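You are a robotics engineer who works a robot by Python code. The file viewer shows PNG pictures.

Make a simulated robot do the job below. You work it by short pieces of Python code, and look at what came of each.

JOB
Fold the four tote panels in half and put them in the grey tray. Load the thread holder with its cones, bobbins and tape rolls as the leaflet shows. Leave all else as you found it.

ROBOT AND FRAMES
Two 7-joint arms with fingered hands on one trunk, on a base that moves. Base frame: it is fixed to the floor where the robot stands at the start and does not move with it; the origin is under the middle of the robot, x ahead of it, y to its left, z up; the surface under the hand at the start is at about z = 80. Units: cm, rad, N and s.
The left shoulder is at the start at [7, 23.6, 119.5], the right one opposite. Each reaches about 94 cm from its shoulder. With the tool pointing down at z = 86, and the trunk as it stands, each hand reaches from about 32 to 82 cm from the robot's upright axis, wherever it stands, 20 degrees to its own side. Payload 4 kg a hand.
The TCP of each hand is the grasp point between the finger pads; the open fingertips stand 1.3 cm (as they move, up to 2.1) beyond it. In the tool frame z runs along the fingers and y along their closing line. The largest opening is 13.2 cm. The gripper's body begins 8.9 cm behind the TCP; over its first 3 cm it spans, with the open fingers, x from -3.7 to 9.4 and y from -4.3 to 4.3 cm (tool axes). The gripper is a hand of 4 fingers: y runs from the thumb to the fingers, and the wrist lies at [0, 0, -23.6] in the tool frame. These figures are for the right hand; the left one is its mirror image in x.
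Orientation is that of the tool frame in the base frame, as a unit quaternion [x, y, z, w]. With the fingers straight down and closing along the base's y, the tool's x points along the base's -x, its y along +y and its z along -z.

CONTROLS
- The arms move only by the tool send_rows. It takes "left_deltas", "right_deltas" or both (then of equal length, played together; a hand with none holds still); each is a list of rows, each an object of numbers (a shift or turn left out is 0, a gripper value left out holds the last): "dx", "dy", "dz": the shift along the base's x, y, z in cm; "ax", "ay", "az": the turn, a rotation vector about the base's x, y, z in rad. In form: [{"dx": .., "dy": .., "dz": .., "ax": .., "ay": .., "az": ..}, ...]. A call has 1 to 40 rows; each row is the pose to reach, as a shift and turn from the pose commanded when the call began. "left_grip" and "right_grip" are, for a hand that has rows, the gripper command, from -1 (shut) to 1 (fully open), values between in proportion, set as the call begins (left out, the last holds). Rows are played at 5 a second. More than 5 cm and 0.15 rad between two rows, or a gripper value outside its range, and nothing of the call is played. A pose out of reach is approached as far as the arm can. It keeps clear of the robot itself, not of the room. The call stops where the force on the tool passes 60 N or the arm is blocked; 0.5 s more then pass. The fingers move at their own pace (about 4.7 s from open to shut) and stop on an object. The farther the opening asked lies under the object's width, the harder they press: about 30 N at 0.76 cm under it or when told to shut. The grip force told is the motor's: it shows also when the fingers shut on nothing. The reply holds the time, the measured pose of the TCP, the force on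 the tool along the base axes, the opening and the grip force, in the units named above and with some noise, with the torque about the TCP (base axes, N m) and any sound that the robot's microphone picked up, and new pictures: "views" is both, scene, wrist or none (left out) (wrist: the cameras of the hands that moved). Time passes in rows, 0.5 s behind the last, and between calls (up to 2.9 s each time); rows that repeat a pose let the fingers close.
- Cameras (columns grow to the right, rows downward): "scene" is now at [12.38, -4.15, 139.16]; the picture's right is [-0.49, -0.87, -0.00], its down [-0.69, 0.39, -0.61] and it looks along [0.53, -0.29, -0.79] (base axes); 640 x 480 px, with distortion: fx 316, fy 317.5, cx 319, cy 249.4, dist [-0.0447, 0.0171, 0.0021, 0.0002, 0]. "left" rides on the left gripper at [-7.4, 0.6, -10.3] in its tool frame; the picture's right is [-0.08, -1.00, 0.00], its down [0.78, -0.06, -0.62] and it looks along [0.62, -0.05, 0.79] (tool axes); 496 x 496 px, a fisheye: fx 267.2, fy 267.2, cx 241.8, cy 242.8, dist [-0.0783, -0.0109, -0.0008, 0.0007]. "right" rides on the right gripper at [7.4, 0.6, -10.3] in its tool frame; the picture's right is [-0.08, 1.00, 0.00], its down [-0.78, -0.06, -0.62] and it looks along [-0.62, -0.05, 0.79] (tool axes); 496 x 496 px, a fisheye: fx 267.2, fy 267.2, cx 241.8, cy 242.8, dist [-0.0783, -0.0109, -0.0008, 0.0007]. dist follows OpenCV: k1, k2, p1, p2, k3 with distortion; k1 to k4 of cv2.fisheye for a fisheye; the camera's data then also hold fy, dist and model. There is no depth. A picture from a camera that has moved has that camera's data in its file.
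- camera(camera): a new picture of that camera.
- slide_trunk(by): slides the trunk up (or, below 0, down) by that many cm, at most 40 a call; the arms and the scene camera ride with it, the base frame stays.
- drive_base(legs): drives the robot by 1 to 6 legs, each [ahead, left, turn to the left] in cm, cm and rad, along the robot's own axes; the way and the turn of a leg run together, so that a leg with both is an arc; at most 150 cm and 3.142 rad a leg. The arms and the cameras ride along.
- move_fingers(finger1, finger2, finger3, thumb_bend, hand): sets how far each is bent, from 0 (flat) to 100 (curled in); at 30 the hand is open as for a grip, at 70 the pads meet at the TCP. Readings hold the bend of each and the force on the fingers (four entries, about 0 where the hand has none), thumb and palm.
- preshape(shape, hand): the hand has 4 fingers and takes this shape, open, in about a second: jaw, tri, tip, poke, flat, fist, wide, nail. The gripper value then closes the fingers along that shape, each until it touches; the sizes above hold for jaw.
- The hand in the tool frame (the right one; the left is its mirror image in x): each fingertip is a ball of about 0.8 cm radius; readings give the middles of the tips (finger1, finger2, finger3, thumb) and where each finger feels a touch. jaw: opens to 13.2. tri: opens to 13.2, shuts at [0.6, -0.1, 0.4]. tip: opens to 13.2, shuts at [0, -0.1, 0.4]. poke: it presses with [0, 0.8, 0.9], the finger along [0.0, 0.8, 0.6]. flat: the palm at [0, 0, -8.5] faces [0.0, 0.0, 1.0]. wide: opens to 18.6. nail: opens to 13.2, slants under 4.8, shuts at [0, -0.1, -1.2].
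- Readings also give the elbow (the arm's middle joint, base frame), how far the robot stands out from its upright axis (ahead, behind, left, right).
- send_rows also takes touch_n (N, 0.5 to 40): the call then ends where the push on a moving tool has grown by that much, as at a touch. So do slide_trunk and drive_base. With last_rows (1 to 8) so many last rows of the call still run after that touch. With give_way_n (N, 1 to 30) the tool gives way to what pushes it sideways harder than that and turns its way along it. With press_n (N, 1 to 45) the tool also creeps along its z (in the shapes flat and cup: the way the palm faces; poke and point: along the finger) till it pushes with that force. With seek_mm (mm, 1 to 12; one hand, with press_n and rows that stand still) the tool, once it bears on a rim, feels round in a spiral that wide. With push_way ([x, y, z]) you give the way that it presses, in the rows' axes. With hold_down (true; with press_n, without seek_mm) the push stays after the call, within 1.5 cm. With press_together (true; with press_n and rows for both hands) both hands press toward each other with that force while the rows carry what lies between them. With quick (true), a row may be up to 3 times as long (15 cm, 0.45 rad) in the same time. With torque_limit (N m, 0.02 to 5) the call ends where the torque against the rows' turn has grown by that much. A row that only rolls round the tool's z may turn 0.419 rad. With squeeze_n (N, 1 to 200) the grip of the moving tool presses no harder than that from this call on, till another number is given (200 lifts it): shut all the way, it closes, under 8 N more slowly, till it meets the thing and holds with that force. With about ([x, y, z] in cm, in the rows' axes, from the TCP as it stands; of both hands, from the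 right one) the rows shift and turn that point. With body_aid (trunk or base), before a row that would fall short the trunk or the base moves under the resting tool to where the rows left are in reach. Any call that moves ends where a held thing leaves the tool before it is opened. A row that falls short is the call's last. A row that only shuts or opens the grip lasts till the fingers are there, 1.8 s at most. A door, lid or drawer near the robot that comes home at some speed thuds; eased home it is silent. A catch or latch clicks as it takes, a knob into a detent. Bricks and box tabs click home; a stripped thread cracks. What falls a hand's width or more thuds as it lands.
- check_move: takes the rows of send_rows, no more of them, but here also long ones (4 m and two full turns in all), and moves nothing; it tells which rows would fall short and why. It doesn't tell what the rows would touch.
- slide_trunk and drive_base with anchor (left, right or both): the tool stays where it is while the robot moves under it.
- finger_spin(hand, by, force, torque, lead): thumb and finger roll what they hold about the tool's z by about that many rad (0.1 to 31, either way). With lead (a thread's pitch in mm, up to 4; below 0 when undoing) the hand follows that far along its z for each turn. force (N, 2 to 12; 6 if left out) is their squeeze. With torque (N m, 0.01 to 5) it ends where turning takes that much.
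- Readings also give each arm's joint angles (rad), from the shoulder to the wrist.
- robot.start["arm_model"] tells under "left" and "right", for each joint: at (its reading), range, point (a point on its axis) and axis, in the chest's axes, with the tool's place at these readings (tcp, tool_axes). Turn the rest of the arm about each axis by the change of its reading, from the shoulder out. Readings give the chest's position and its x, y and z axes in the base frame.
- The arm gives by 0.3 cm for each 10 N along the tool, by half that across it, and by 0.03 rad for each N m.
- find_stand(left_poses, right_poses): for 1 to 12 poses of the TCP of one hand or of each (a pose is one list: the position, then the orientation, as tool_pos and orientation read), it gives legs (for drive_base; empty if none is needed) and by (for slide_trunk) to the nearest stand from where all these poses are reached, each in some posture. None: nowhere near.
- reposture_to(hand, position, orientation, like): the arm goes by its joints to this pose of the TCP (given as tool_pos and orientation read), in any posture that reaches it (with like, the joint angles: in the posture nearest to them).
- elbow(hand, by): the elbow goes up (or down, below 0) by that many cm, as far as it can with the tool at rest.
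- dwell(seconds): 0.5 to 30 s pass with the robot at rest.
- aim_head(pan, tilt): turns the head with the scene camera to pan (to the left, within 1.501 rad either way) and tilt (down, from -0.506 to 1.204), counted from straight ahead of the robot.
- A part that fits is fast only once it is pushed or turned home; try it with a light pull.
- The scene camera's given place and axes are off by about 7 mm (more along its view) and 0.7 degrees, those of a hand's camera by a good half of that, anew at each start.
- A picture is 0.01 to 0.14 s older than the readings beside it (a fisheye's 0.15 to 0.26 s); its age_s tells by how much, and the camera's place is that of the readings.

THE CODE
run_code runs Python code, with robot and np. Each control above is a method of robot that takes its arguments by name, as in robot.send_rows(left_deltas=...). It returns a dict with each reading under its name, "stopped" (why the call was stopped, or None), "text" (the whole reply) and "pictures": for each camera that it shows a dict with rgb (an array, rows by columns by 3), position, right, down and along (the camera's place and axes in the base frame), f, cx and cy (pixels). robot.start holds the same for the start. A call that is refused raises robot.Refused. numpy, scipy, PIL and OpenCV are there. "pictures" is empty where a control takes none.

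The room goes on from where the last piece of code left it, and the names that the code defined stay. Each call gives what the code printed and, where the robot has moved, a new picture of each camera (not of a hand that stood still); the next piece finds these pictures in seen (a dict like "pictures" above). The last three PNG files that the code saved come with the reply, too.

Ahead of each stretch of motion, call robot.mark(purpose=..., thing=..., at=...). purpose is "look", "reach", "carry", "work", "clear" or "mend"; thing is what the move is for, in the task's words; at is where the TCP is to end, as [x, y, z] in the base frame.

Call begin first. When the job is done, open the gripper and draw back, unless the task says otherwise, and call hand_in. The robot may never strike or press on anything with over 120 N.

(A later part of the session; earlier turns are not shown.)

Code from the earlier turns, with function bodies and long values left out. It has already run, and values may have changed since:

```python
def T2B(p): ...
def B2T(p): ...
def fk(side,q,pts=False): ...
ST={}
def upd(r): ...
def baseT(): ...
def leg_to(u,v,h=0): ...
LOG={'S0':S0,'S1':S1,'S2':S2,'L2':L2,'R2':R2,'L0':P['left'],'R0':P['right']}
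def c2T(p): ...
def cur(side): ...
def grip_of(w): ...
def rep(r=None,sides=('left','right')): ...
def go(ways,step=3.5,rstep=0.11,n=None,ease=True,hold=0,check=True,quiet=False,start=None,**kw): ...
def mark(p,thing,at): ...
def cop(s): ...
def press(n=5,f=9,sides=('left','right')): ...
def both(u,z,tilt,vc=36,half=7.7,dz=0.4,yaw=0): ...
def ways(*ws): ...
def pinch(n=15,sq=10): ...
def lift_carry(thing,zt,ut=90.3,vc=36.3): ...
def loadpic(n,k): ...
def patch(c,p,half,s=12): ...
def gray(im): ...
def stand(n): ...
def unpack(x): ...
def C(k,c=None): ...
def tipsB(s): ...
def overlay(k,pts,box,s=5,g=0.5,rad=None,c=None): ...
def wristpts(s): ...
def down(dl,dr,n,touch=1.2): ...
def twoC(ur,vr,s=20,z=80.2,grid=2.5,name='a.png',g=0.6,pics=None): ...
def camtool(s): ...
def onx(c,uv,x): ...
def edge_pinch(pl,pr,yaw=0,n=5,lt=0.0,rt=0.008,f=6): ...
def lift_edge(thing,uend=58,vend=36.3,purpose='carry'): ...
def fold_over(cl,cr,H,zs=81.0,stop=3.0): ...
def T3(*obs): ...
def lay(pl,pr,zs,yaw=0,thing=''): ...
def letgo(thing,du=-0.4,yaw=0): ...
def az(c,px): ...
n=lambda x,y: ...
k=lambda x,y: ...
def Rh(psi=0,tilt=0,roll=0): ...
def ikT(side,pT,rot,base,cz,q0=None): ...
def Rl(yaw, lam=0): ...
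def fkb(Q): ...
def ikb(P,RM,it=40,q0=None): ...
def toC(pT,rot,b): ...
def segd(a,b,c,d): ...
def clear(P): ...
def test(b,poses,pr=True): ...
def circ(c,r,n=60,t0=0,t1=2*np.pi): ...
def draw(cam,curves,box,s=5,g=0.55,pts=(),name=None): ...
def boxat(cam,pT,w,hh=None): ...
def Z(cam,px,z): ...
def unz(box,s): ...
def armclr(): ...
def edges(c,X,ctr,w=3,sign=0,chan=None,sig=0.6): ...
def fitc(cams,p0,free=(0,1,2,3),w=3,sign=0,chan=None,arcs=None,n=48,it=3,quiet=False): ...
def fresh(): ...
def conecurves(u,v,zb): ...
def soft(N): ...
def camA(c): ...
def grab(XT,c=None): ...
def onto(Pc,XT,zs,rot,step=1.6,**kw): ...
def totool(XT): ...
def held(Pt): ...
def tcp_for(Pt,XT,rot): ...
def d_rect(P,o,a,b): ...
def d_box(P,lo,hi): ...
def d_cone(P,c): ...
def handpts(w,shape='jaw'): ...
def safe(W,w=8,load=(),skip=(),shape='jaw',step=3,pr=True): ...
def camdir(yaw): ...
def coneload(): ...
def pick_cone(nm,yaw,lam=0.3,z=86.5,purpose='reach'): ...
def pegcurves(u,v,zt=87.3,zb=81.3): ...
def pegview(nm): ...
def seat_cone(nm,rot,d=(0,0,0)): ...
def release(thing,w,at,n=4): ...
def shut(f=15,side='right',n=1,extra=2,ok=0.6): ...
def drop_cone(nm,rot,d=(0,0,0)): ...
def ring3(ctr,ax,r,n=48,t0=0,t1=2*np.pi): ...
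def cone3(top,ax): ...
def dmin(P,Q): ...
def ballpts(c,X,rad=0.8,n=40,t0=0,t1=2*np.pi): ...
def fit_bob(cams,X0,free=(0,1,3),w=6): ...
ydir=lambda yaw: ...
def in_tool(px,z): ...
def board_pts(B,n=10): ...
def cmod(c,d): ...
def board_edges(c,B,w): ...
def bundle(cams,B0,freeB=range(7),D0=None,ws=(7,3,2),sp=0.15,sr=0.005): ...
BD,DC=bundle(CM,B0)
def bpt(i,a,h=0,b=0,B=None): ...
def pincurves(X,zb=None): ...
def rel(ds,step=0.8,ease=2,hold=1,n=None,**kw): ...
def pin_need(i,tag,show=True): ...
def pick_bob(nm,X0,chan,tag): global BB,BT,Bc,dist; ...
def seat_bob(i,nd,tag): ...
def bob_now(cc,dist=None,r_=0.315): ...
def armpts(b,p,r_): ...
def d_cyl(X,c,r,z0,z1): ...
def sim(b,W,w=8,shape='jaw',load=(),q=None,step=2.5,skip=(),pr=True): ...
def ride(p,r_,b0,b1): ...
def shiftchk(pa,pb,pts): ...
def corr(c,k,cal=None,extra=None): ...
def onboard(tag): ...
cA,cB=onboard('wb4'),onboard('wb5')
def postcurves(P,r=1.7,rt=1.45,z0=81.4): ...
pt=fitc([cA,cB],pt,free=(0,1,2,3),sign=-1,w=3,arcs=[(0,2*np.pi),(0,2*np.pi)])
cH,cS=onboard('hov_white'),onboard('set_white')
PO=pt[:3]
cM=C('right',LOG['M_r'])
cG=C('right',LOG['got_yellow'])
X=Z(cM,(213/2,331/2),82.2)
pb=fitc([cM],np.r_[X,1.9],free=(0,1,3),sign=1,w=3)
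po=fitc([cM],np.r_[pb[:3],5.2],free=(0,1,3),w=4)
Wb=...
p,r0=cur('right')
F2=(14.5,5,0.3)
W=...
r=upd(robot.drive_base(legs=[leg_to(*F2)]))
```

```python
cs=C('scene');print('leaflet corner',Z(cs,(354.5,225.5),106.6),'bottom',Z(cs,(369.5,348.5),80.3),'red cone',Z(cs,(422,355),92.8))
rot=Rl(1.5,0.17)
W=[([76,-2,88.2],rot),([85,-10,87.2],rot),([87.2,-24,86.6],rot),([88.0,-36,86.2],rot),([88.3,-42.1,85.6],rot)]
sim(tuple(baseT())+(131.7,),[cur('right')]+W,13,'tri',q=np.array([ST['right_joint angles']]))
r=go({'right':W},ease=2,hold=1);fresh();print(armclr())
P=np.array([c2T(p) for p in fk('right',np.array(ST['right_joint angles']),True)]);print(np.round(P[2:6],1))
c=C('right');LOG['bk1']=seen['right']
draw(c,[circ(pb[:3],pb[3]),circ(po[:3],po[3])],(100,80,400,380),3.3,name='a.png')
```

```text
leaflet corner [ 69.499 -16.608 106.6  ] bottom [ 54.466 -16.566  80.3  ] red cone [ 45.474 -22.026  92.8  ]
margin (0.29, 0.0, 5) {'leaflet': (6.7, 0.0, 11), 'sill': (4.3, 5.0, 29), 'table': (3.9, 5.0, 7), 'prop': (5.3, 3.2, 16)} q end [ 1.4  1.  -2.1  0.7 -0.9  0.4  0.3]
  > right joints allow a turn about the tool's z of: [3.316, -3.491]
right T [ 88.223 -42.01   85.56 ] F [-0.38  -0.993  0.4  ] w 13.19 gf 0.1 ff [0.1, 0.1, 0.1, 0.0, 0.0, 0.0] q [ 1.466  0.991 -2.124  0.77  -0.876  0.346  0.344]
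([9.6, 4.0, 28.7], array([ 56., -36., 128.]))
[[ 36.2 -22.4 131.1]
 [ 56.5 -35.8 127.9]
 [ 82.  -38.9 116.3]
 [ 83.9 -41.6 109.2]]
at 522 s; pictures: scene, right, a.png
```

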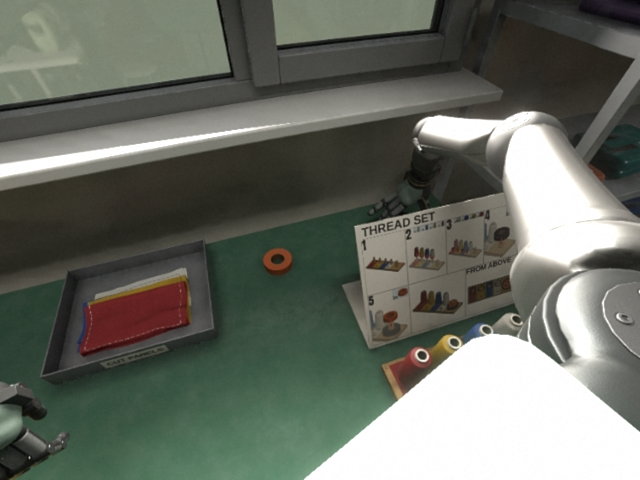

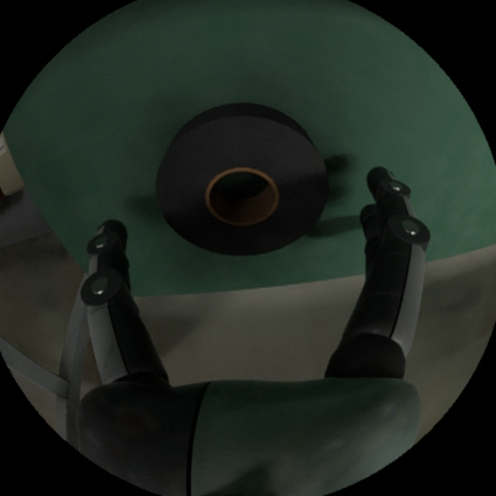

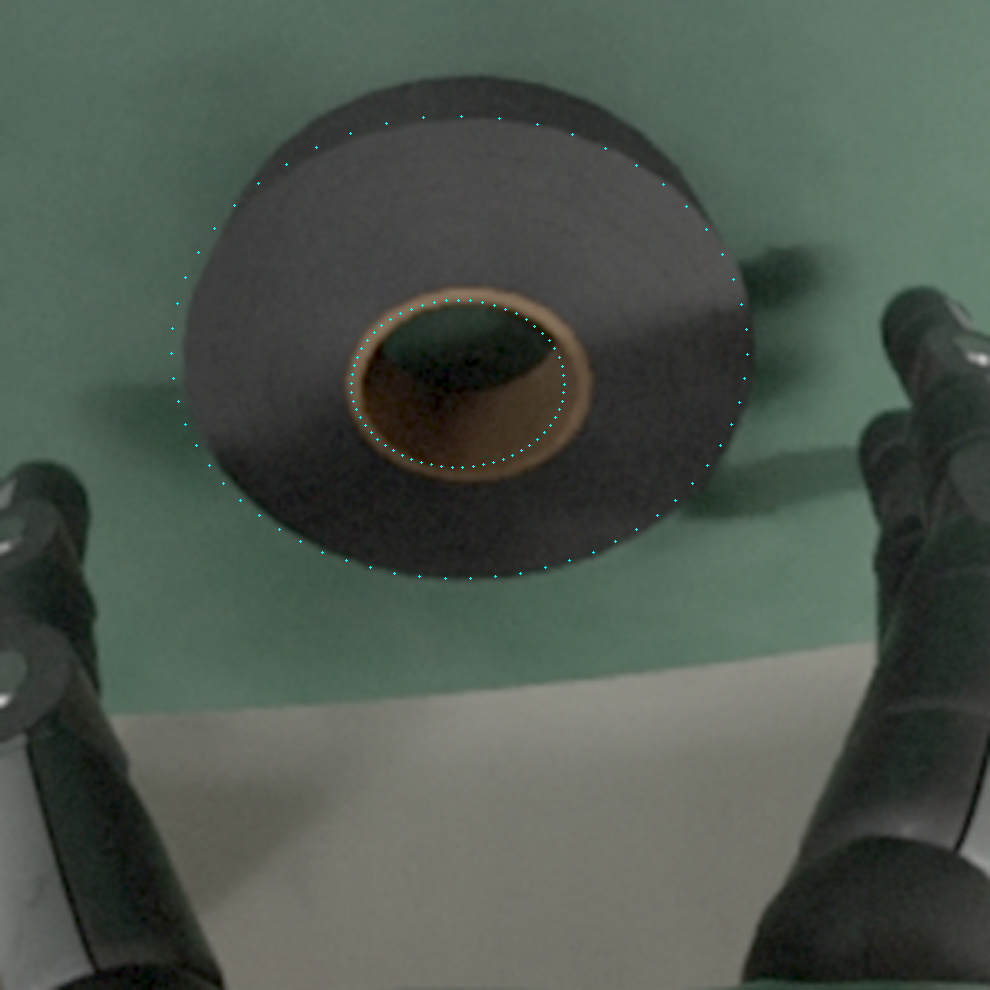

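```python
pb1=fitc([c],np.r_[88.65,-41.95,82.1,1.88],free=(0,1,3),sign=1,w=3);po1=fitc([c],np.r_[pb1[:3],5.2],free=(0,1,3),w=3)
p,r0=cur('right');tg=tcp_for([0.25,-0.05,1.0],[pb1[0],pb1[1],81.0],r0);print(tg)
d=tg-p;d[2]=82.1-p[2]
r=rel([d*[1,1,0.35],d+[0,0,0.9]],step=1.2,ease=False,hold=0,quiet=True) if False else None
r=rel([d*[1,1,0.3],d+[0,0,-0.5]],step=0.5,ease=False,hold=0,touch_n=1.5)
fresh();c=C('right');LOG['bk2']=seen['right']
pb2=fitc([c],pb1,free=(0,1,3),sign=1,w=3);print(totool([pb2[0],pb2[1],81.0]))
draw(c,[circ(pb2[:3],pb2[3]),circ(pb2[:3],po1[3])],(70,80,430,380),2.8,name='a.png')
```

```text
fit [ 88.792 -41.991  82.1     1.936] med res px 0.10
fit [ 88.782 -41.973  82.1     5.226] med res px 0.16
[ 88.874 -41.945  82.228]
STOPPED: stopped in row 9 (right hand): the force on the tool changed by as much as was asked; the commanded pose now lies on the row's line, as far along as the tool got
  > right joints allow a turn about the tool's z of: [2.967, -3.665]
  > stopped in row 9 (right hand): the force on the tool changed by as much as was asked; the commanded pose now lies on the row's line, as far along as the tool got
right T [ 88.811 -41.986  81.81 ] F [-0.415 -0.899  1.5  ] w 13.19 gf 0.1 ff [0.8, 0.0, 0.1, 0.0, 0.0, 0.0] q [ 1.333  0.887 -2.124  0.586 -0.798  0.44   0.354]
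fit [ 88.849 -42.095  82.1     1.941] med res px 0.10
[ 0.057 -0.106  0.609]
at 525 s; pictures: scene, right, a.png
```

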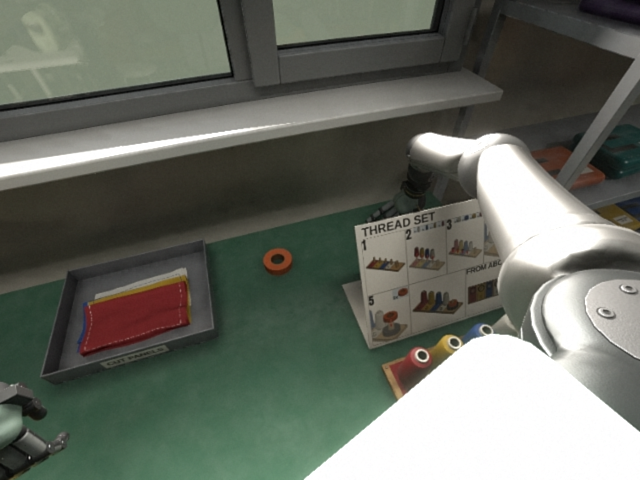

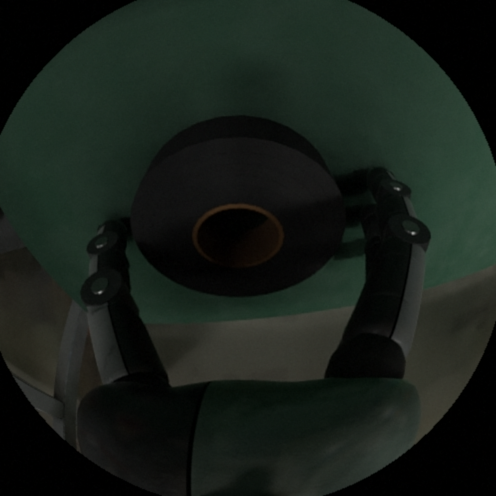

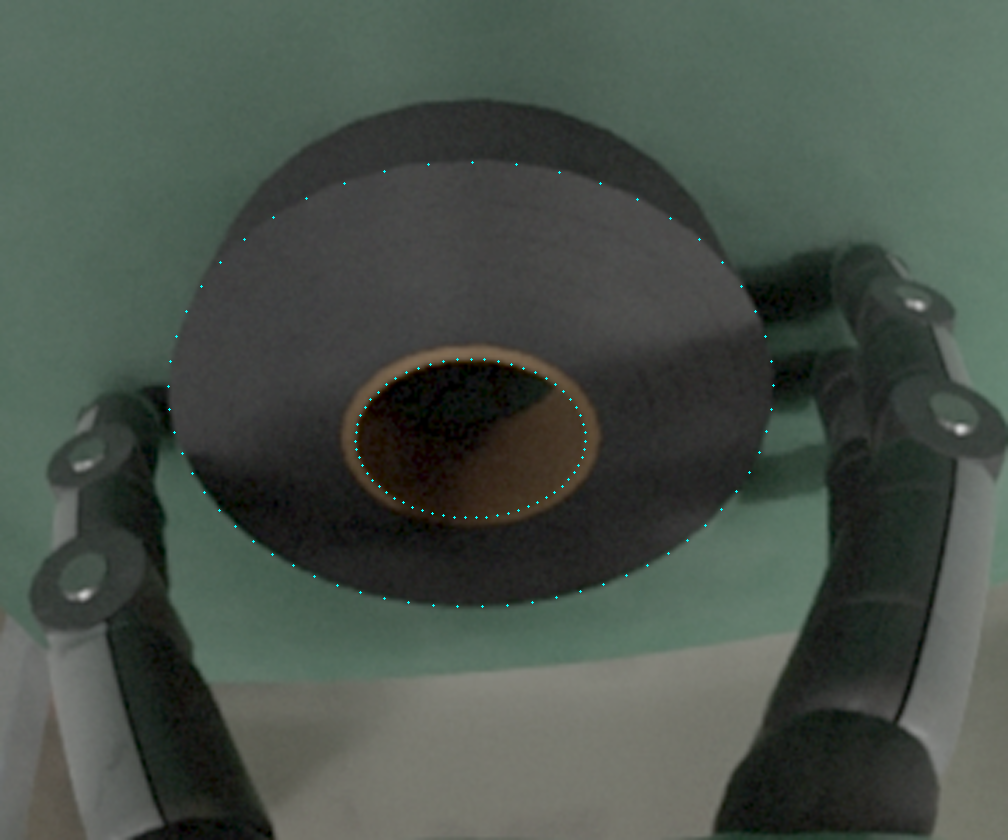

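```python
dd=T2B([0.12,-0.05,0.15]);row={'dx':float(dd[0]),'dy':float(dd[1]),'dz':float(dd[2])}
r=upd(robot.send_rows(right_deltas=[row]*5,right_grip=-1,squeeze_n=22));rep(r,['right']);print(ST['right_fingertips'],r.get('right_touch'))
fresh();c=C('right');LOG['bk3']=seen['right']
pb3=fitc([c],pb2,free=(0,1,3),sign=1,w=4);print(totool([pb3[0],pb3[1],81.0]))
draw(c,[circ(pb3[:3],pb3[3]),circ(pb3[:3],po1[3]),circ(pb3[:3]-[0,0,2.4],po1[3])],(70,80,430,380),2.8,name='a.png')
```

```text
> right joints allow a turn about the tool's z of: [2.967, -3.665]
right T [ 89.022 -42.036  82.   ] F [-0.257  0.119  1.6  ] w 10.24 gf 0.0 ff [1.0, 0.4, 0.0, 0.0, 0.1, 0.1] q [ 1.333  0.88  -2.129  0.569 -0.799  0.45   0.353]
[[2.29, 5.79, 0.51], [0.07, 5.68, 0.49], [-2.29, 10.19, -1.14], [0.0, -6.21, 0.37]] [[2.8, 6.1, 1.32], [-0.06, 4.91, 0.5], None, None]
fit [ 88.858 -42.07   82.1     1.944] med res px 0.10
[ 0.292 -0.045  0.762]
at 526 s; pictures: scene, right, a.png
```

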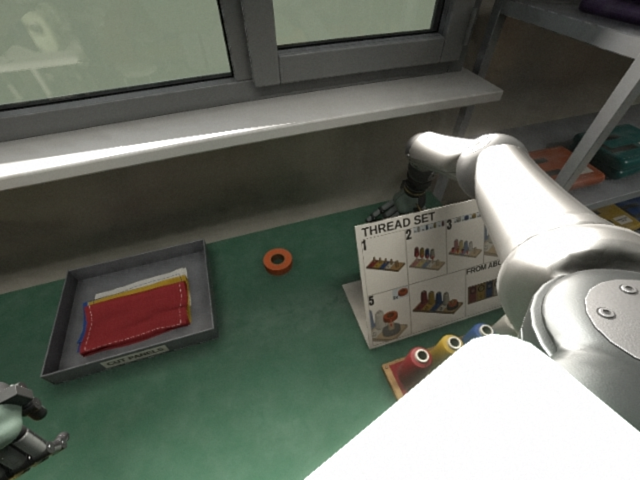

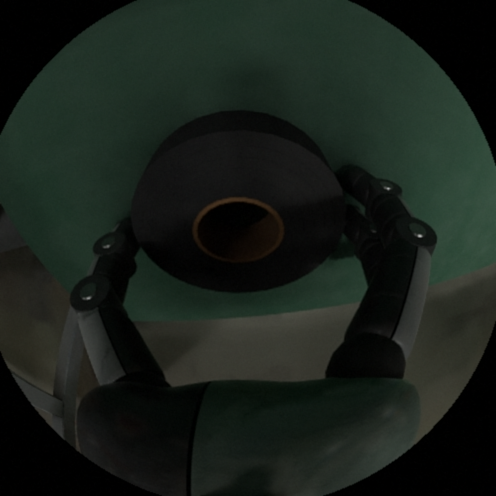

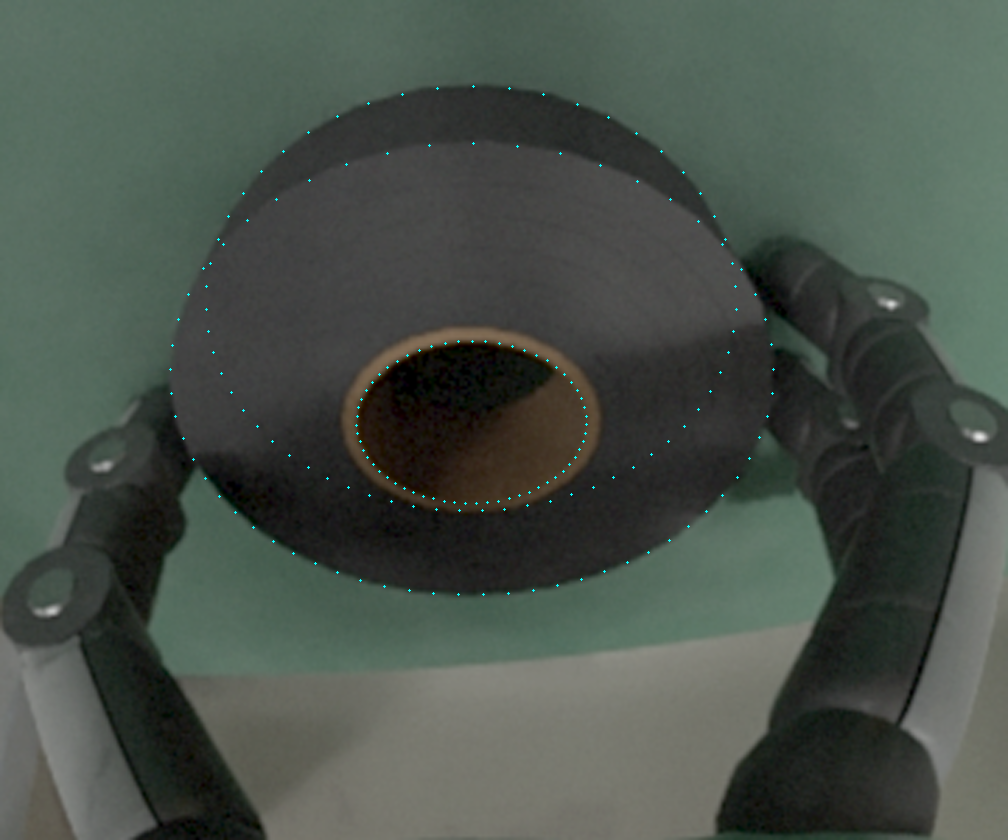

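```python
r=upd(robot.send_rows(right_deltas=[{}]*3));rep(r,['right']);print(ST['right_fingertips'],r.get('right_touch'))
fresh();c=C('right');LOG['bk3']=seen['right']
pb3=fitc([c],pb3,free=(0,1,3),sign=1,w=4);print(totool([pb3[0],pb3[1],81.0]))
draw(c,[circ(pb3[:3],pb3[3]),circ(pb3[:3],po1[3]),circ(pb3[:3]-[0,0,2.4],po1[3])],(70,80,430,380),2.8,name='a.png')
```

```text
> right joints allow a turn about the tool's z of: [2.967, -3.665]
right T [ 89.002 -42.011  82.03 ] F [0.015 0.538 1.9  ] w 9.28 gf 21.9 ff [12.0, 11.2, 0.0, 0.1, 20.9, 0.0] q [ 1.333  0.88  -2.129  0.567 -0.799  0.456  0.353]
[[2.24, 5.47, 0.46], [-0.05, 5.51, 0.5], [-2.28, 9.37, -0.49], [-0.04, -5.64, 0.37]] [[2.44, 5.04, 0.67], [-0.02, 4.97, 0.45], None, [0.0, -5.12, 0.22]]
fit [ 88.852 -42.027  82.1     1.947] med res px 0.10
[ 0.283 -0.029  0.794]
at 527 s; pictures: scene, right, a.png
```

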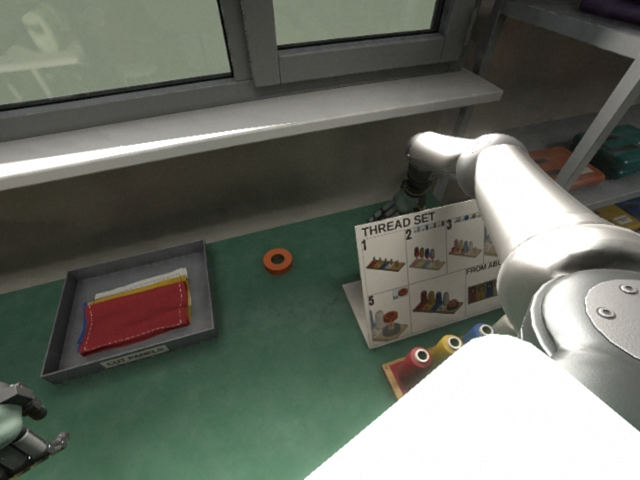

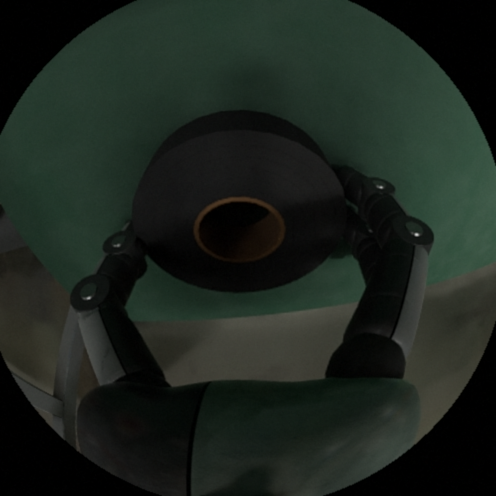

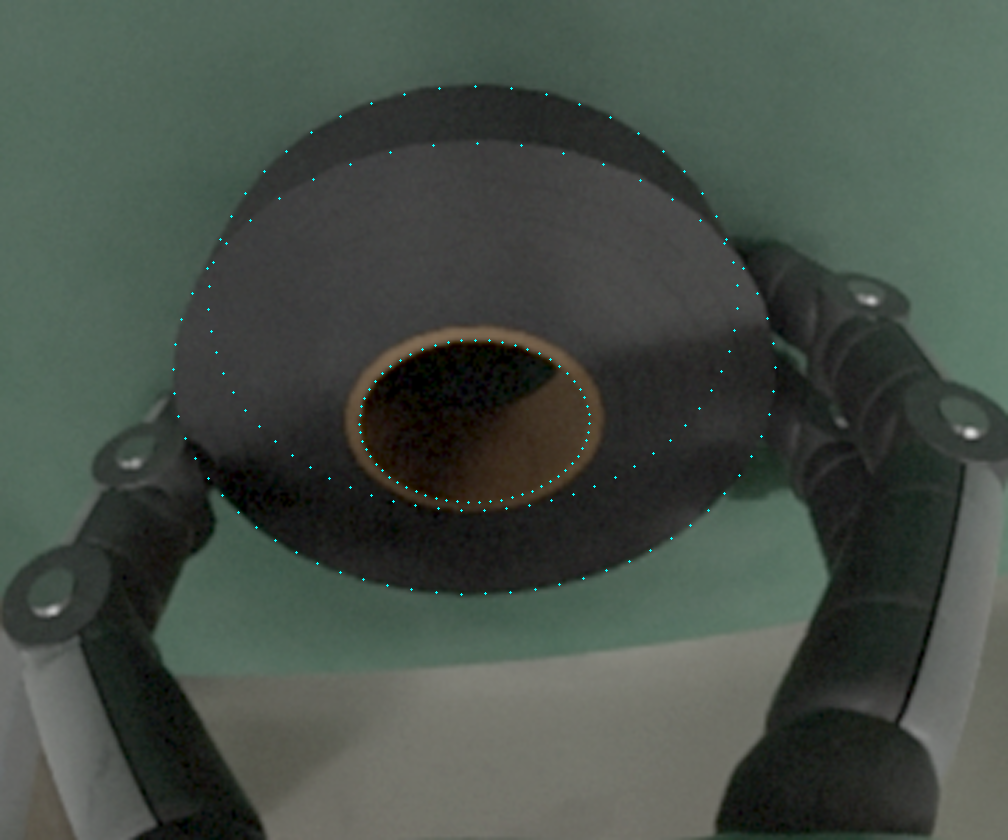

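```python
print(BD)
p,r0=cur('right');KT=totool(pb3[:3]);KA=r0.inv().apply([0,0,1.]);KB=KT-2.4*KA;print(KT,KA,KB)
def rollload(KT,KA,R_,h):
    e1=np.cross(KA,[0,1,0]);e1/=np.linalg.norm(e1);e2=np.cross(KA,e1);t=np.linspace(0,2*np.pi,16,endpoint=False)
    return [np.r_[KT-KA*hh+(R_-0.3)*(np.cos(a)*e1+np.sin(a)*e2),0.3] for a in t for hh in (0.3,h-0.3)]
LD=rollload(KT,KA,5.2,2.4);rot=Rl(1.5,0.17);N2=(13.5,15,0.08,131.7);bF=tuple(baseT())+(131.7,)
Wa=[(p+[-0.2,0,2],rot),(p+[-0.8,5,4.2],rot),([87.2,-24,87],rot),([85,-10,87.8],rot),([76,-2,89.5],rot),([61,-2,96],Rl(1.7,0.17))]
q=sim(bF,[(p,r0)]+Wa,9.3,'tri',LD,q=np.array([ST['right_joint angles']]))
w_=ride(*Wa[-1],bF,N2);print(w_[0]);rp=Rl(2.8,0.17)
hv=tcp_for(KB,[42.72,-53.6,88.3+1.5],rp);print(hv)
Wc=[([52,-14,98.2],Rl(1.8,0.17)),([48,-32,98.2],Rl(2.3,0.17)),([44,-48,98],Rl(2.7,0.17)),(hv+[0,0,4.5],rp),(hv,rp),(hv-[0,0,8.4],rp)]
q=sim(N2,[w_]+Wc,9.3,'tri',LD,q=q,skip=('post',))
```

```text
[ 35.472 -21.571   0.016  81.392   7.578   6.167  13.58 ]
[ 0.102 -0.026 -0.291] [-0.165  0.003 -0.986] [ 0.497 -0.033  2.076]
margin (0.23, 6.0, 4) {'leaflet': (6.5, 0.0, 58), 'sill': (4.1, 1.3, 61), 'table': (-0.1, 0.0, 22), 'prop': (5.3, 2.8, 16)} q end [ 1.9  0.7 -2.2  2.3 -1.1 -0.2  1.6]
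[57.722 -1.707 96.   ]
[ 42.735 -53.459  92.131]
margin (0.04, 1.0, 4) {'leaflet': (4.6, 6.0, 11), 'flap': (5.4, 6.0, 10), 'table': (1.6, 6.0, 52), 'red': (3.4, 1.4, 52), 'blue': (3.3, 2.6, 42), 'white': (2.0, 6.0, 38), 'yellow': (3.3, 1.6, 22)} q end [ 0.6  1.7 -1.5  1.3 -0.7  0.5 -1.4]
at 527 s; pictures: none, as the robot has not moved
```

```python
N2=(12,17,0.07,131.7)
Wa[-1]=([60,-3,96.5],Rl(1.8,0.15))
w_=ride(*Wa[-1],bF,N2);print(w_[0])
q=sim(bF,[(p,r0)]+Wa,9.3,'tri',LD,q=np.array([ST['right_joint angles']]))
Wc=[([52,-13,98],Rl(1.8,0.12)),([48,-32,98.2],Rl(2.3,0.15)),([44,-48,98],Rl(2.7,0.17)),(hv+[0,0,4.5],rp),(hv,rp),(hv-[0,0,8.4],rp)]
q=sim(N2,[w_]+Wc,9.3,'tri',LD,q=q,skip=('post',))
mark('carry','black tape roll',hv-[0,0,8.4])
r=go({'right':Wa},step=3.2);assert not r['stopped'] and ST['right_width']>8.8
print(ST['right_fingertips'])
```

```text
[54.847 -0.888 96.5  ]
margin (0.2, 6.0, 4) {'leaflet': (6.0, 5.9, 11), 'sill': (4.1, 1.3, 61), 'table': (-0.1, 0.0, 22), 'prop': (5.3, 2.8, 16)} q end [ 1.9  0.8 -2.2  2.3 -1.1 -0.2  1.5]
margin (0.07, 1.5, 5) {'leaflet': (4.6, 6.0, 11), 'flap': (5.4, 6.0, 10), 'table': (1.6, 6.0, 52), 'red': (3.4, 1.6, 46), 'blue': (3.2, 2.6, 40), 'white': (2.0, 6.0, 38), 'yellow': (3.3, 2.0, 44)} q end [ 0.4  1.6 -1.2  1.2 -0.8  0.5 -1.5]
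  > right joints allow a turn about the tool's z of: [1.396, -4.538]
right T [59.957 -2.922 96.5  ] F [-0.237 -0.514 -0.6  ] w 9.45 gf 21.9 ff [10.4, 10.9, 0.0, 0.0, 21.1, 0.1] q [ 1.805  0.812 -2.014  2.33  -1.26  -0.227  1.545]
[[2.25, 5.27, 0.52], [-0.03, 5.41, 0.55], [-2.26, 7.8, 0.4], [0.02, -5.84, 0.44]]
at 533 s; pictures: scene, right
```

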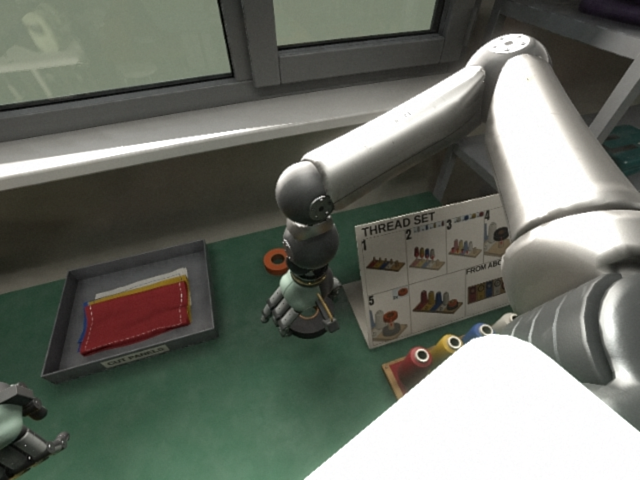

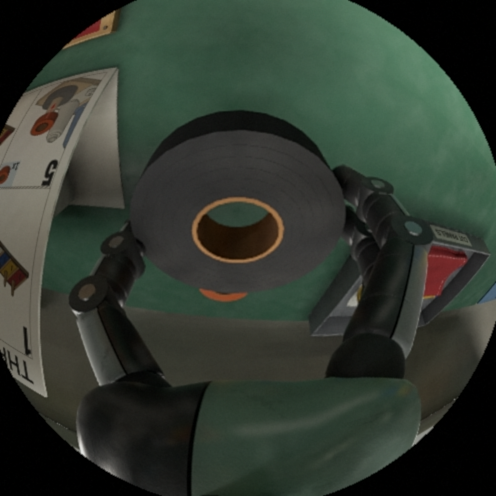

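```python
r=upd(robot.drive_base(legs=[leg_to(*N2[:3])]));print(r['stopped'],baseT(),cur('right')[0],ST['right_width'])
cs=C('scene',r['pictures']['scene']);shiftchk(LOG['N_scene'],r['pictures']['scene'],[(411,304,92.8),(436,289,92.8),(460,274,92.8),(424,354,82.5)])
Wc=[([52.3,-12,98],Rl(1.8,0.12)),([48,-32,98.2],Rl(2.3,0.15)),([44,-48,98],Rl(2.7,0.17)),(hv+[0,0,4.3],rp),(hv+[0,0,0.3],rp)]
sim(tuple(baseT())+(131.7,),[cur('right')]+Wc,9.3,'tri',LD,q=np.array([ST['right_joint angles']]))
r=go({'right':Wc},step=3.0,ease=2,hold=1);fresh();LOG['bk4']=seen['right']
cc=onboard('bk4');c=C('right');print(B2T(cc['position']-c['position']))
def rollcurves(X,A,ri,ro,h):
    e1=np.cross(A,[0,1,0]);e1/=np.linalg.norm(e1);e2=np.cross(A,e1);t=np.linspace(0,2*np.pi,60)[:,None]
    return [X-A*hh+r_*(np.cos(t)*e1+np.sin(t)*e2) for hh in (0,h) for r_ in (ri,ro)]
PO=np.array([42.72,-53.6,88.3])
Xk=B2T(cc['position']+camA(cc)@grab(held(KT),c));print(Xk)
draw(cc,rollcurves(Xk,np.array([0,0,1.]),1.945,5.22,2.4)+postcurves(PO,1.72,1.3)+[board_pts(BD)[0]],(0,0,496,400),2.4,name='a.png')
```

```text
None [12.046 17.259  0.074] [54.75  -0.418 96.56 ] 9.4
[0.   0.06 0.  ]
[ 0.01  0.04 -0.  ]
[ 0.01  0.04 -0.  ]
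[0.21 0.16 0.  ]
margin (0.07, 1.4, 5) {'leaflet': (5.1, 1.1, 36), 'post': (3.6, 5.0, 52), 'red': (3.4, 1.6, 48), 'blue': (3.2, 2.6, 40), 'white': (2.5, 5.0, 38), 'yellow': (3.3, 2.0, 44)} q end [ 0.5  1.8 -1.2  1.3 -0.9  0.5 -1.5]
  > right joints allow a turn about the tool's z of: [4.712, -2.793]
right T [ 42.811 -53.69   92.41 ] F [-0.356 -0.77  -0.4  ] w 9.43 gf 21.9 ff [10.8, 11.1, 0.0, 0.0, 21.9, 0.0] q [ 0.922  1.777 -1.436  1.269 -1.121  0.436 -1.592]
n [53] med px 0.09
[ 0.025  0.26  -0.02 ]
[ 42.822 -53.604  92.443]
at 541 s; pictures: scene, right, left, a.png
```

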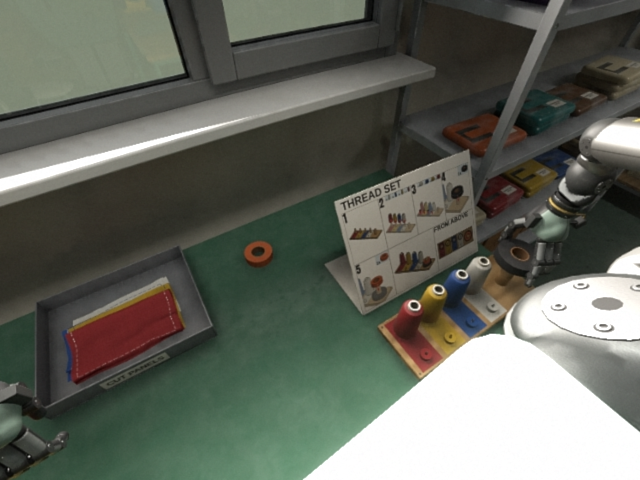

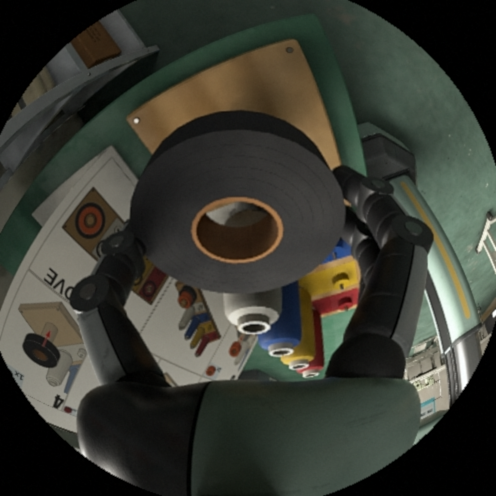

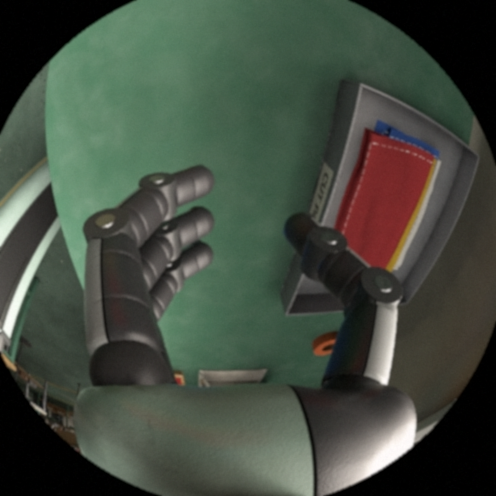

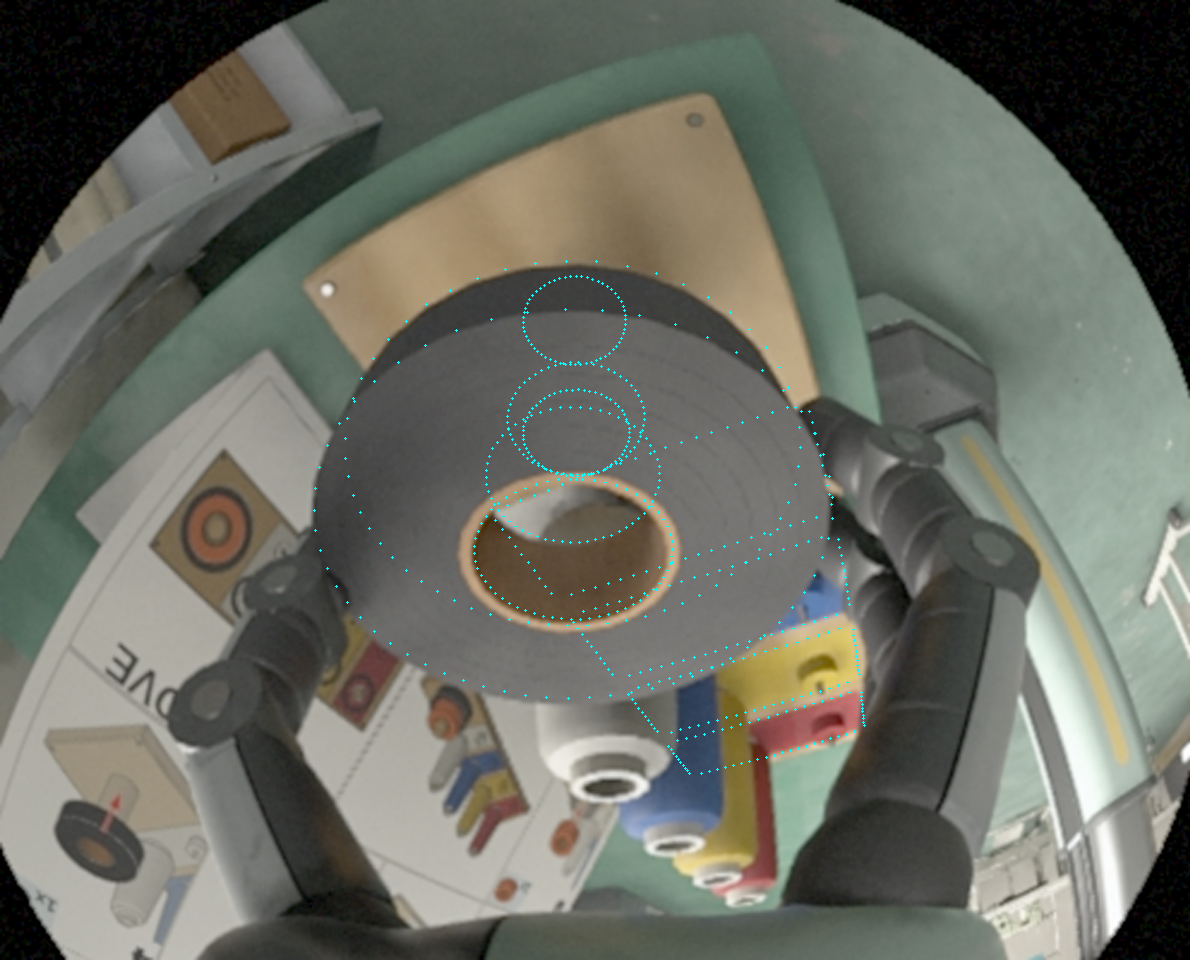

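```python
def blob(c,px,sgn,w=5):
    g=c['rgb'].astype(float);g=g[...,0]-g[...,2]  # wood is red-minus-blue high, screw is grey
    x0,y0=int(round(px[0])),int(round(px[1]));s=g[y0-w:y0+w+1,x0-w:x0+w+1];s=np.clip(np.median(s)-s-0.35*(np.median(s)-s.min()),0,None)
    yy,xx=np.mgrid[y0-w:y0+w+1,x0-w:x0+w+1];return np.array([(s*xx).sum(),(s*yy).sum()])/s.sum()
for nm,cam,px in [('front now',cc,(289.5,50)),('front wb4',cA,(86.5,52)),('front wb5',cB,(63,55)),('back now',cc,(136.5,120.5)),('back hov',cH,(107.3,21.5))]:
    b_=blob(cam,px,1,4);print(nm,np.round(b_,1),Z(cam,b_,81.42))
pk=fitc([cc],np.r_[Xk,1.945],free=(0,1,3),sign=1,w=4);pko=fitc([cc],np.r_[pk[:3],5.22],free=(0,1,3),w=3)
cp=B2T(cc['position']);Xn=cp+(pk[:3]-cp)*1.946/pk[3];print('by size',Xn)
# post by silhouette in the two earlier views
def sil(cam,P,r_,zs):
    cp=B2T(cam['position']);d=np.array(P[:2])-cp[:2];L=np.linalg.norm(d);a=np.arctan2(d[1],d[0]);b_=np.arccos(r_/L)
    return [np.c_[np.full(len(zs),P[0]+r_*np.cos(a+np.pi+s*b_)),np.full(len(zs),P[1]+r_*np.sin(a+np.pi+s*b_)),zs] for s in(1,-1)]
draw(cA,sil(cA,PO,1.72,np.linspace(81.4,87.6,20))+postcurves(PO,1.72,1.29),(0,110,150,260),6,name='a.png')
print('white cone top',fitc([cc],[45.88,-44.05,92.8,0.95],free=(0,1,3),sign=1,w=4))
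```

```text
front now [289.3  49.7] [ 36.32  -59.085  81.42 ]
front wb4 [85.2 52. ] [ 36.281 -59.003  81.42 ]
front wb5 [61.9 54.9] [ 36.278 -58.969  81.42 ]
back now [136.  119.9] [ 49.577 -58.887  81.42 ]
back hov [106.7  21.1] [ 49.422 -58.895  81.42 ]
fit [ 42.946 -53.51   92.443   1.957] med res px 0.12
fit [ 42.974 -53.479  92.443   5.319] med res px 0.43
by size [ 42.926 -53.555  92.49 ]
fit [ 46.022 -43.705  92.8     0.854] med res px 0.17
white cone top [ 46.022 -43.705  92.8     0.854]
at 541 s; pictures: a.png
```

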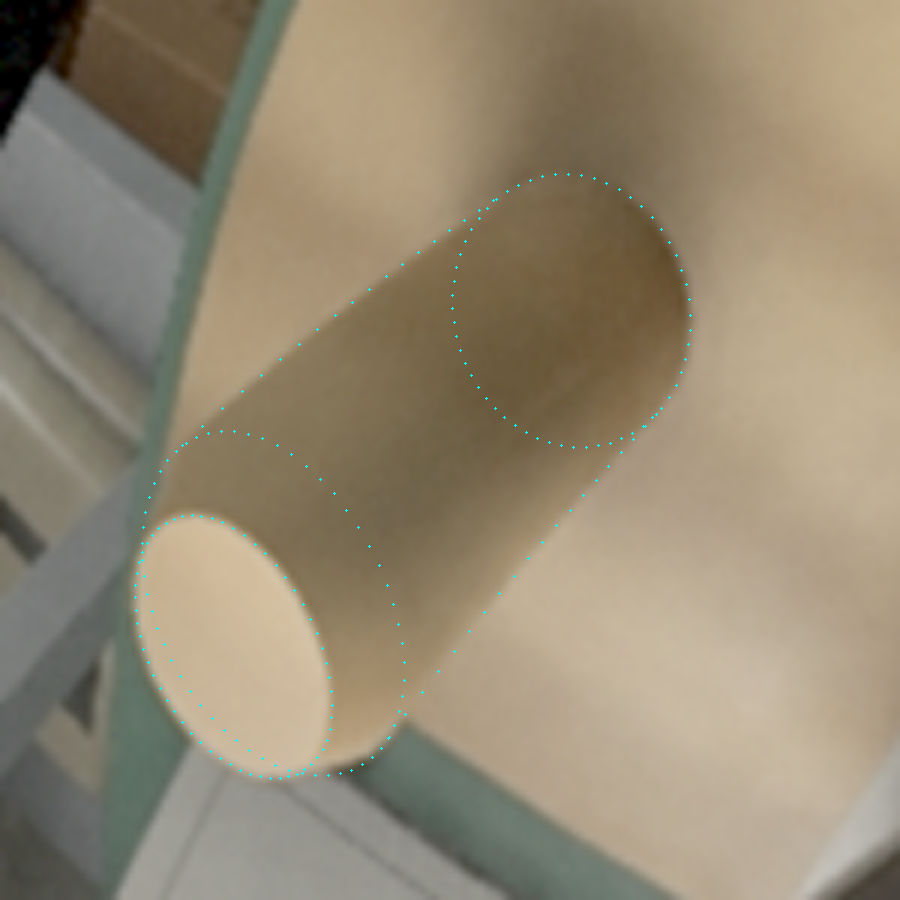

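```python
z0=cur('right')[0][2]
r=rel([[-0.09,-0.08,-1.0],[-0.09,-0.08,-9.3]],step=0.5,ease=False,hold=0,touch_n=3.5);print('down',cur('right')[0][2]-z0,ST['right_fingertips'],r.get('right_touch'))
fresh();LOG['bk5']=seen['right']
```

```text
STOPPED: stopped in row 19 (right hand): the force on the tool changed by as much as was asked; the commanded pose now lies on the row's line, as far along as the tool got
  > right joints allow a turn about the tool's z of: [4.538, -1.571]
  > stopped in row 19 (right hand): the force on the tool changed by as much as was asked; the commanded pose now lies on the row's line, as far along as the tool got
right T [ 42.782 -53.754  83.74 ] F [-0.143 -0.479 -0.4  ] w 9.37 gf 21.6 ff [10.8, 11.1, 0.0, 0.1, 21.8, 0.0] q [ 0.831  1.644 -1.606  1.171 -0.838  0.494 -1.501]
down -8.670000000000002 [[2.33, 5.33, 0.48], [-0.03, 5.41, 0.55], [-2.29, 7.67, 0.29], [0.02, -5.84, 0.44]] [[2.26, 4.81, 0.53], [-0.01, 4.86, 0.48], None, [-0.01, -5.19, 0.5]]
at 545 s; pictures: scene, right
```

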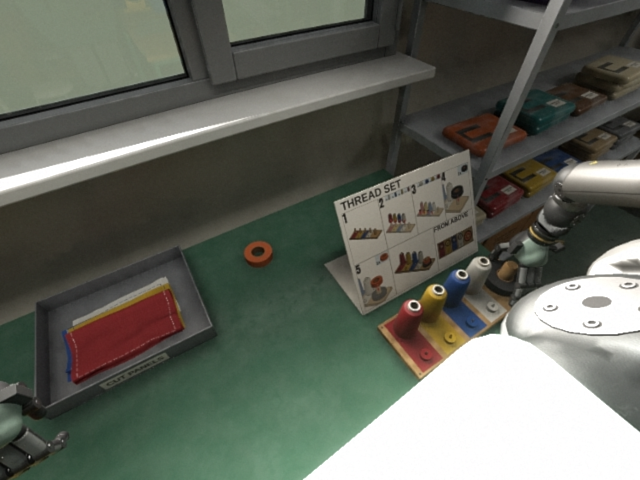

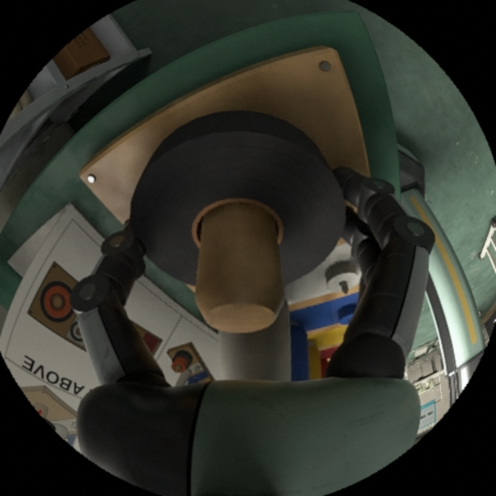

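```python
p,r0=cur('right');HB=p.copy();cs=C('scene');print('orange',Z(cs,(258,250.5),82.1))
ro=Rl(1.45,0.17)
W=[(p+[0,0,5],r0),(p+[0,0,10],r0),([44,-48,96.8],Rl(2.7,0.16)),([48,-32,96.8],Rl(2.3,0.14)),([52,-14,96.5],Rl(1.9,0.12)),([59,-3,93.5],Rl(1.6,0.14)),([75,-2,88.5],ro),([84,-1.8,86.2],ro),([86.3,-1.8,85.4],ro)]
sim(tuple(baseT())+(131.7,),[(p,r0)]+W,11.6,'tri',q=np.array([ST['right_joint angles']]))
mark('clear','black tape roll',p+[0,0,10])
r=upd(robot.send_rows(right_deltas=[{}]*2,right_grip=grip_of(11.7)));print(ST['right_width'],ST['right_finger forces'],ST['right_fingertips'])
assert ST['right_width']>10.9 and max(ST['right_finger forces'])<1.5
mark('reach','orange tape roll',[86.4,-1.8,82.1])
r=go({'right':W},step=3.5,ease=2,hold=1);fresh();print(armclr());LOG['or1']=seen['right'];c=C('right')
draw(c,[circ([86.4,-1.8,82.1],1.9),circ([86.4,-1.8,82.1],4.1)],(100,80,400,380),3.3,name='a.png')
```

```text
orange [86.523 -2.141 82.1  ]
margin (0.05, 4.9, 5) {'leaflet': (3.6, 5.5, 10), 'flap': (4.4, 0.0, 10), 'sill': (6.6, 9.0, 20), 'table': (2.1, 0.0, 7), 'post': (2.9, 0.0, 14), 'red': (2.5, 4.4, 7), 'blue': (4.3, 3.6, 4), 'white': (4.8, 3.4, 10), 'yellow': (3.1, 4.0, 4)} q end [ 1.5  0.2 -2.1  0.7 -1.   0.2  0.8]
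11.83 [0.1, 0.0, 0.1, 0.1, 0.0, 0.0] [[2.33, 6.71, 0.59], [-0.06, 6.65, 0.53], [-2.29, 10.19, -1.21], [0.0, -6.93, 0.43]]
  > right joints allow a turn about the tool's z of: [6.283, -4.189]
right T [86.348 -1.863 85.34 ] F [-0.425 -0.583  0.1  ] w 11.8 gf 0.0 ff [0.0, 0.0, 0.0, 0.0, 0.0, 0.0] q [ 1.435  0.253 -1.976  0.658 -1.054  0.145  0.709]
([14.0, 5.7, 58.2], array([ 55.,  -9., 126.]))
at 554 s; pictures: scene, right, a.png
```

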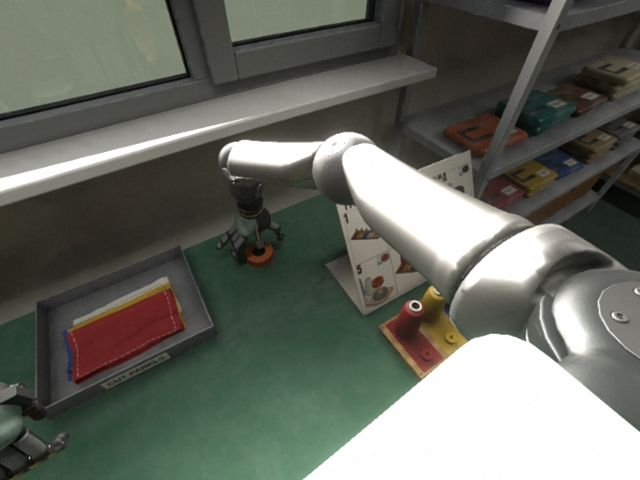

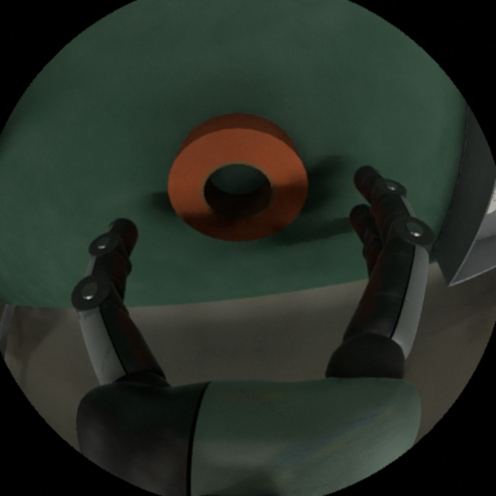

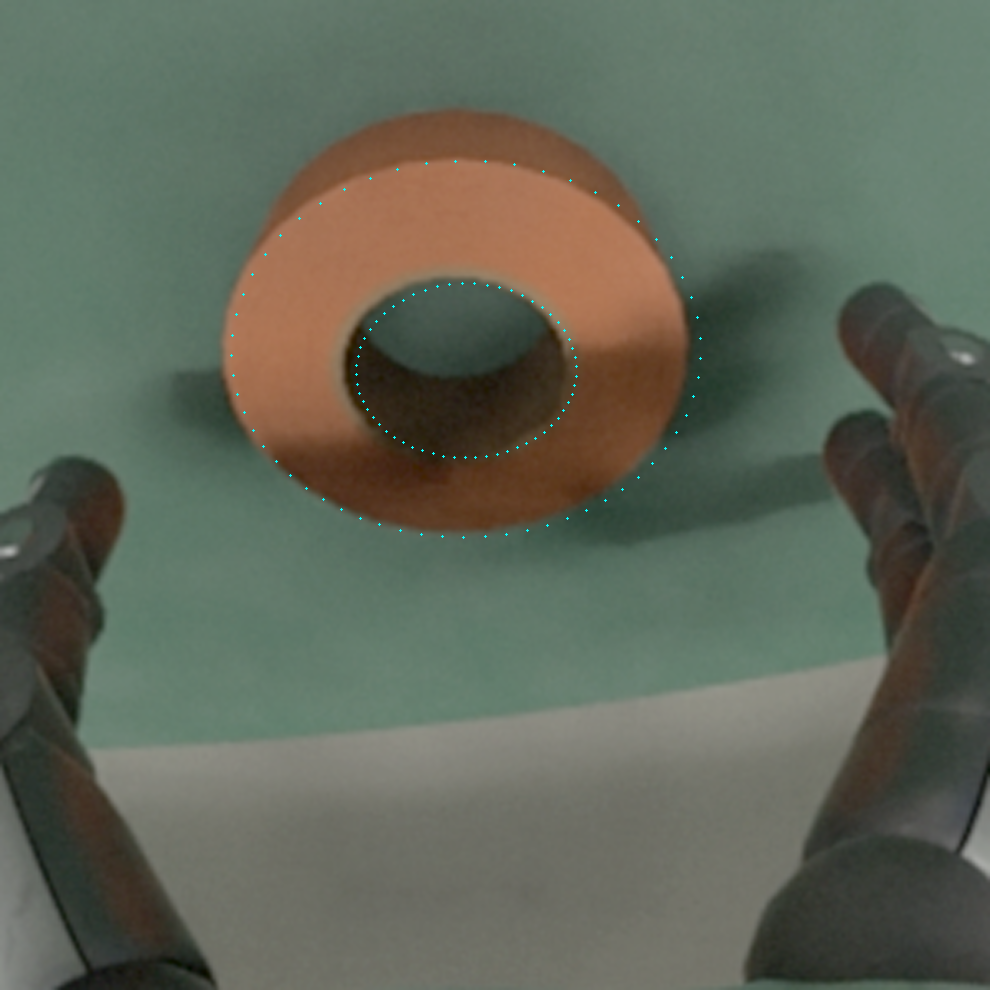

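```python
oo=fitc([c],[86.3,-2.0,82.1,4.08],free=(0,1,3),w=3);ob=fitc([c],np.r_[oo[:3],1.92],free=(0,1,3),sign=1,w=2.5)
p,r0=cur('right');tg=tcp_for([0.3,-0.05,0.8],[ob[0],ob[1],81.0],r0);print(tg)
d=tg-p;d[2]=82.0-p[2];assert np.abs(d[:2]).max()<0.8
r=rel([d*[1,1,0.3],d+[0,0,-0.6]],step=0.5,ease=False,hold=0,touch_n=1.5,right_grip=grip_of(10.4));assert r['stopped']
row={'dz':0.2}
r=upd(robot.send_rows(right_deltas=[row]*8,right_grip=-1,squeeze_n=20));rep(r,['right']);print(ST['right_fingertips'],r.get('right_touch'))
fresh();c=C('right');LOG['or2']=seen['right']
oo2=fitc([c],oo,free=(0,1,3),w=4);ob2=fitc([c],np.r_[oo2[:3],ob[3]],free=(0,1,3),sign=1,w=2.5);print(totool([ob2[0],ob2[1],81.0]))
draw(c,rollcurves(ob2[:3],np.array([0,0,1.]),ob2[3],oo2[3],2.4),(70,80,430,380),2.8,name='a.png')
```

```text
fit [86.275 -1.982 82.1    4.031] med res px 0.08
fit [86.272 -1.984 82.1    1.932] med res px 0.10
[86.442 -1.953 82.038]
STOPPED: stopped in row 8 (right hand): the force on the tool changed by as much as was asked; the commanded pose now lies on the row's line, as far along as the tool got
  > right joints allow a turn about the tool's z of: [2.967, -4.014]
  > stopped in row 8 (right hand): the force on the tool changed by as much as was asked; the commanded pose now lies on the row's line, as far along as the tool got
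right T [86.525 -1.851 82.06 ] F [-0.331 -0.548  0.2  ] w 10.29 gf 0.1 ff [0.0, 0.0, 0.0, 0.1, 0.1, 0.0] q [ 1.361  0.173 -2.016  0.489 -1.005  0.208  0.665]
  > right joints allow a turn about the tool's z of: [6.283, -4.014]
right T [86.364 -1.847 82.29 ] F [-0.04  -0.761  0.7  ] w 6.93 gf 20.0 ff [10.0, 9.9, 0.1, 0.1, 19.6, 0.0] q [ 1.368  0.19  -2.004  0.525 -1.011  0.185  0.672]
[[2.28, 3.83, 0.57], [-0.02, 4.2, 0.55], [-2.28, 8.6, 0.12], [-0.06, -4.79, 0.27]] [[2.1, 3.29, 0.47], [0.07, 3.51, 0.55], None, [0.18, -4.21, 0.28]]
fit [86.195 -2.071 82.1    4.069] med res px 0.15
fit [86.208 -2.08  82.1    1.962] med res px 0.18
[ 0.304 -0.248  1.055]
at 559 s; pictures: scene, right, a.png
```

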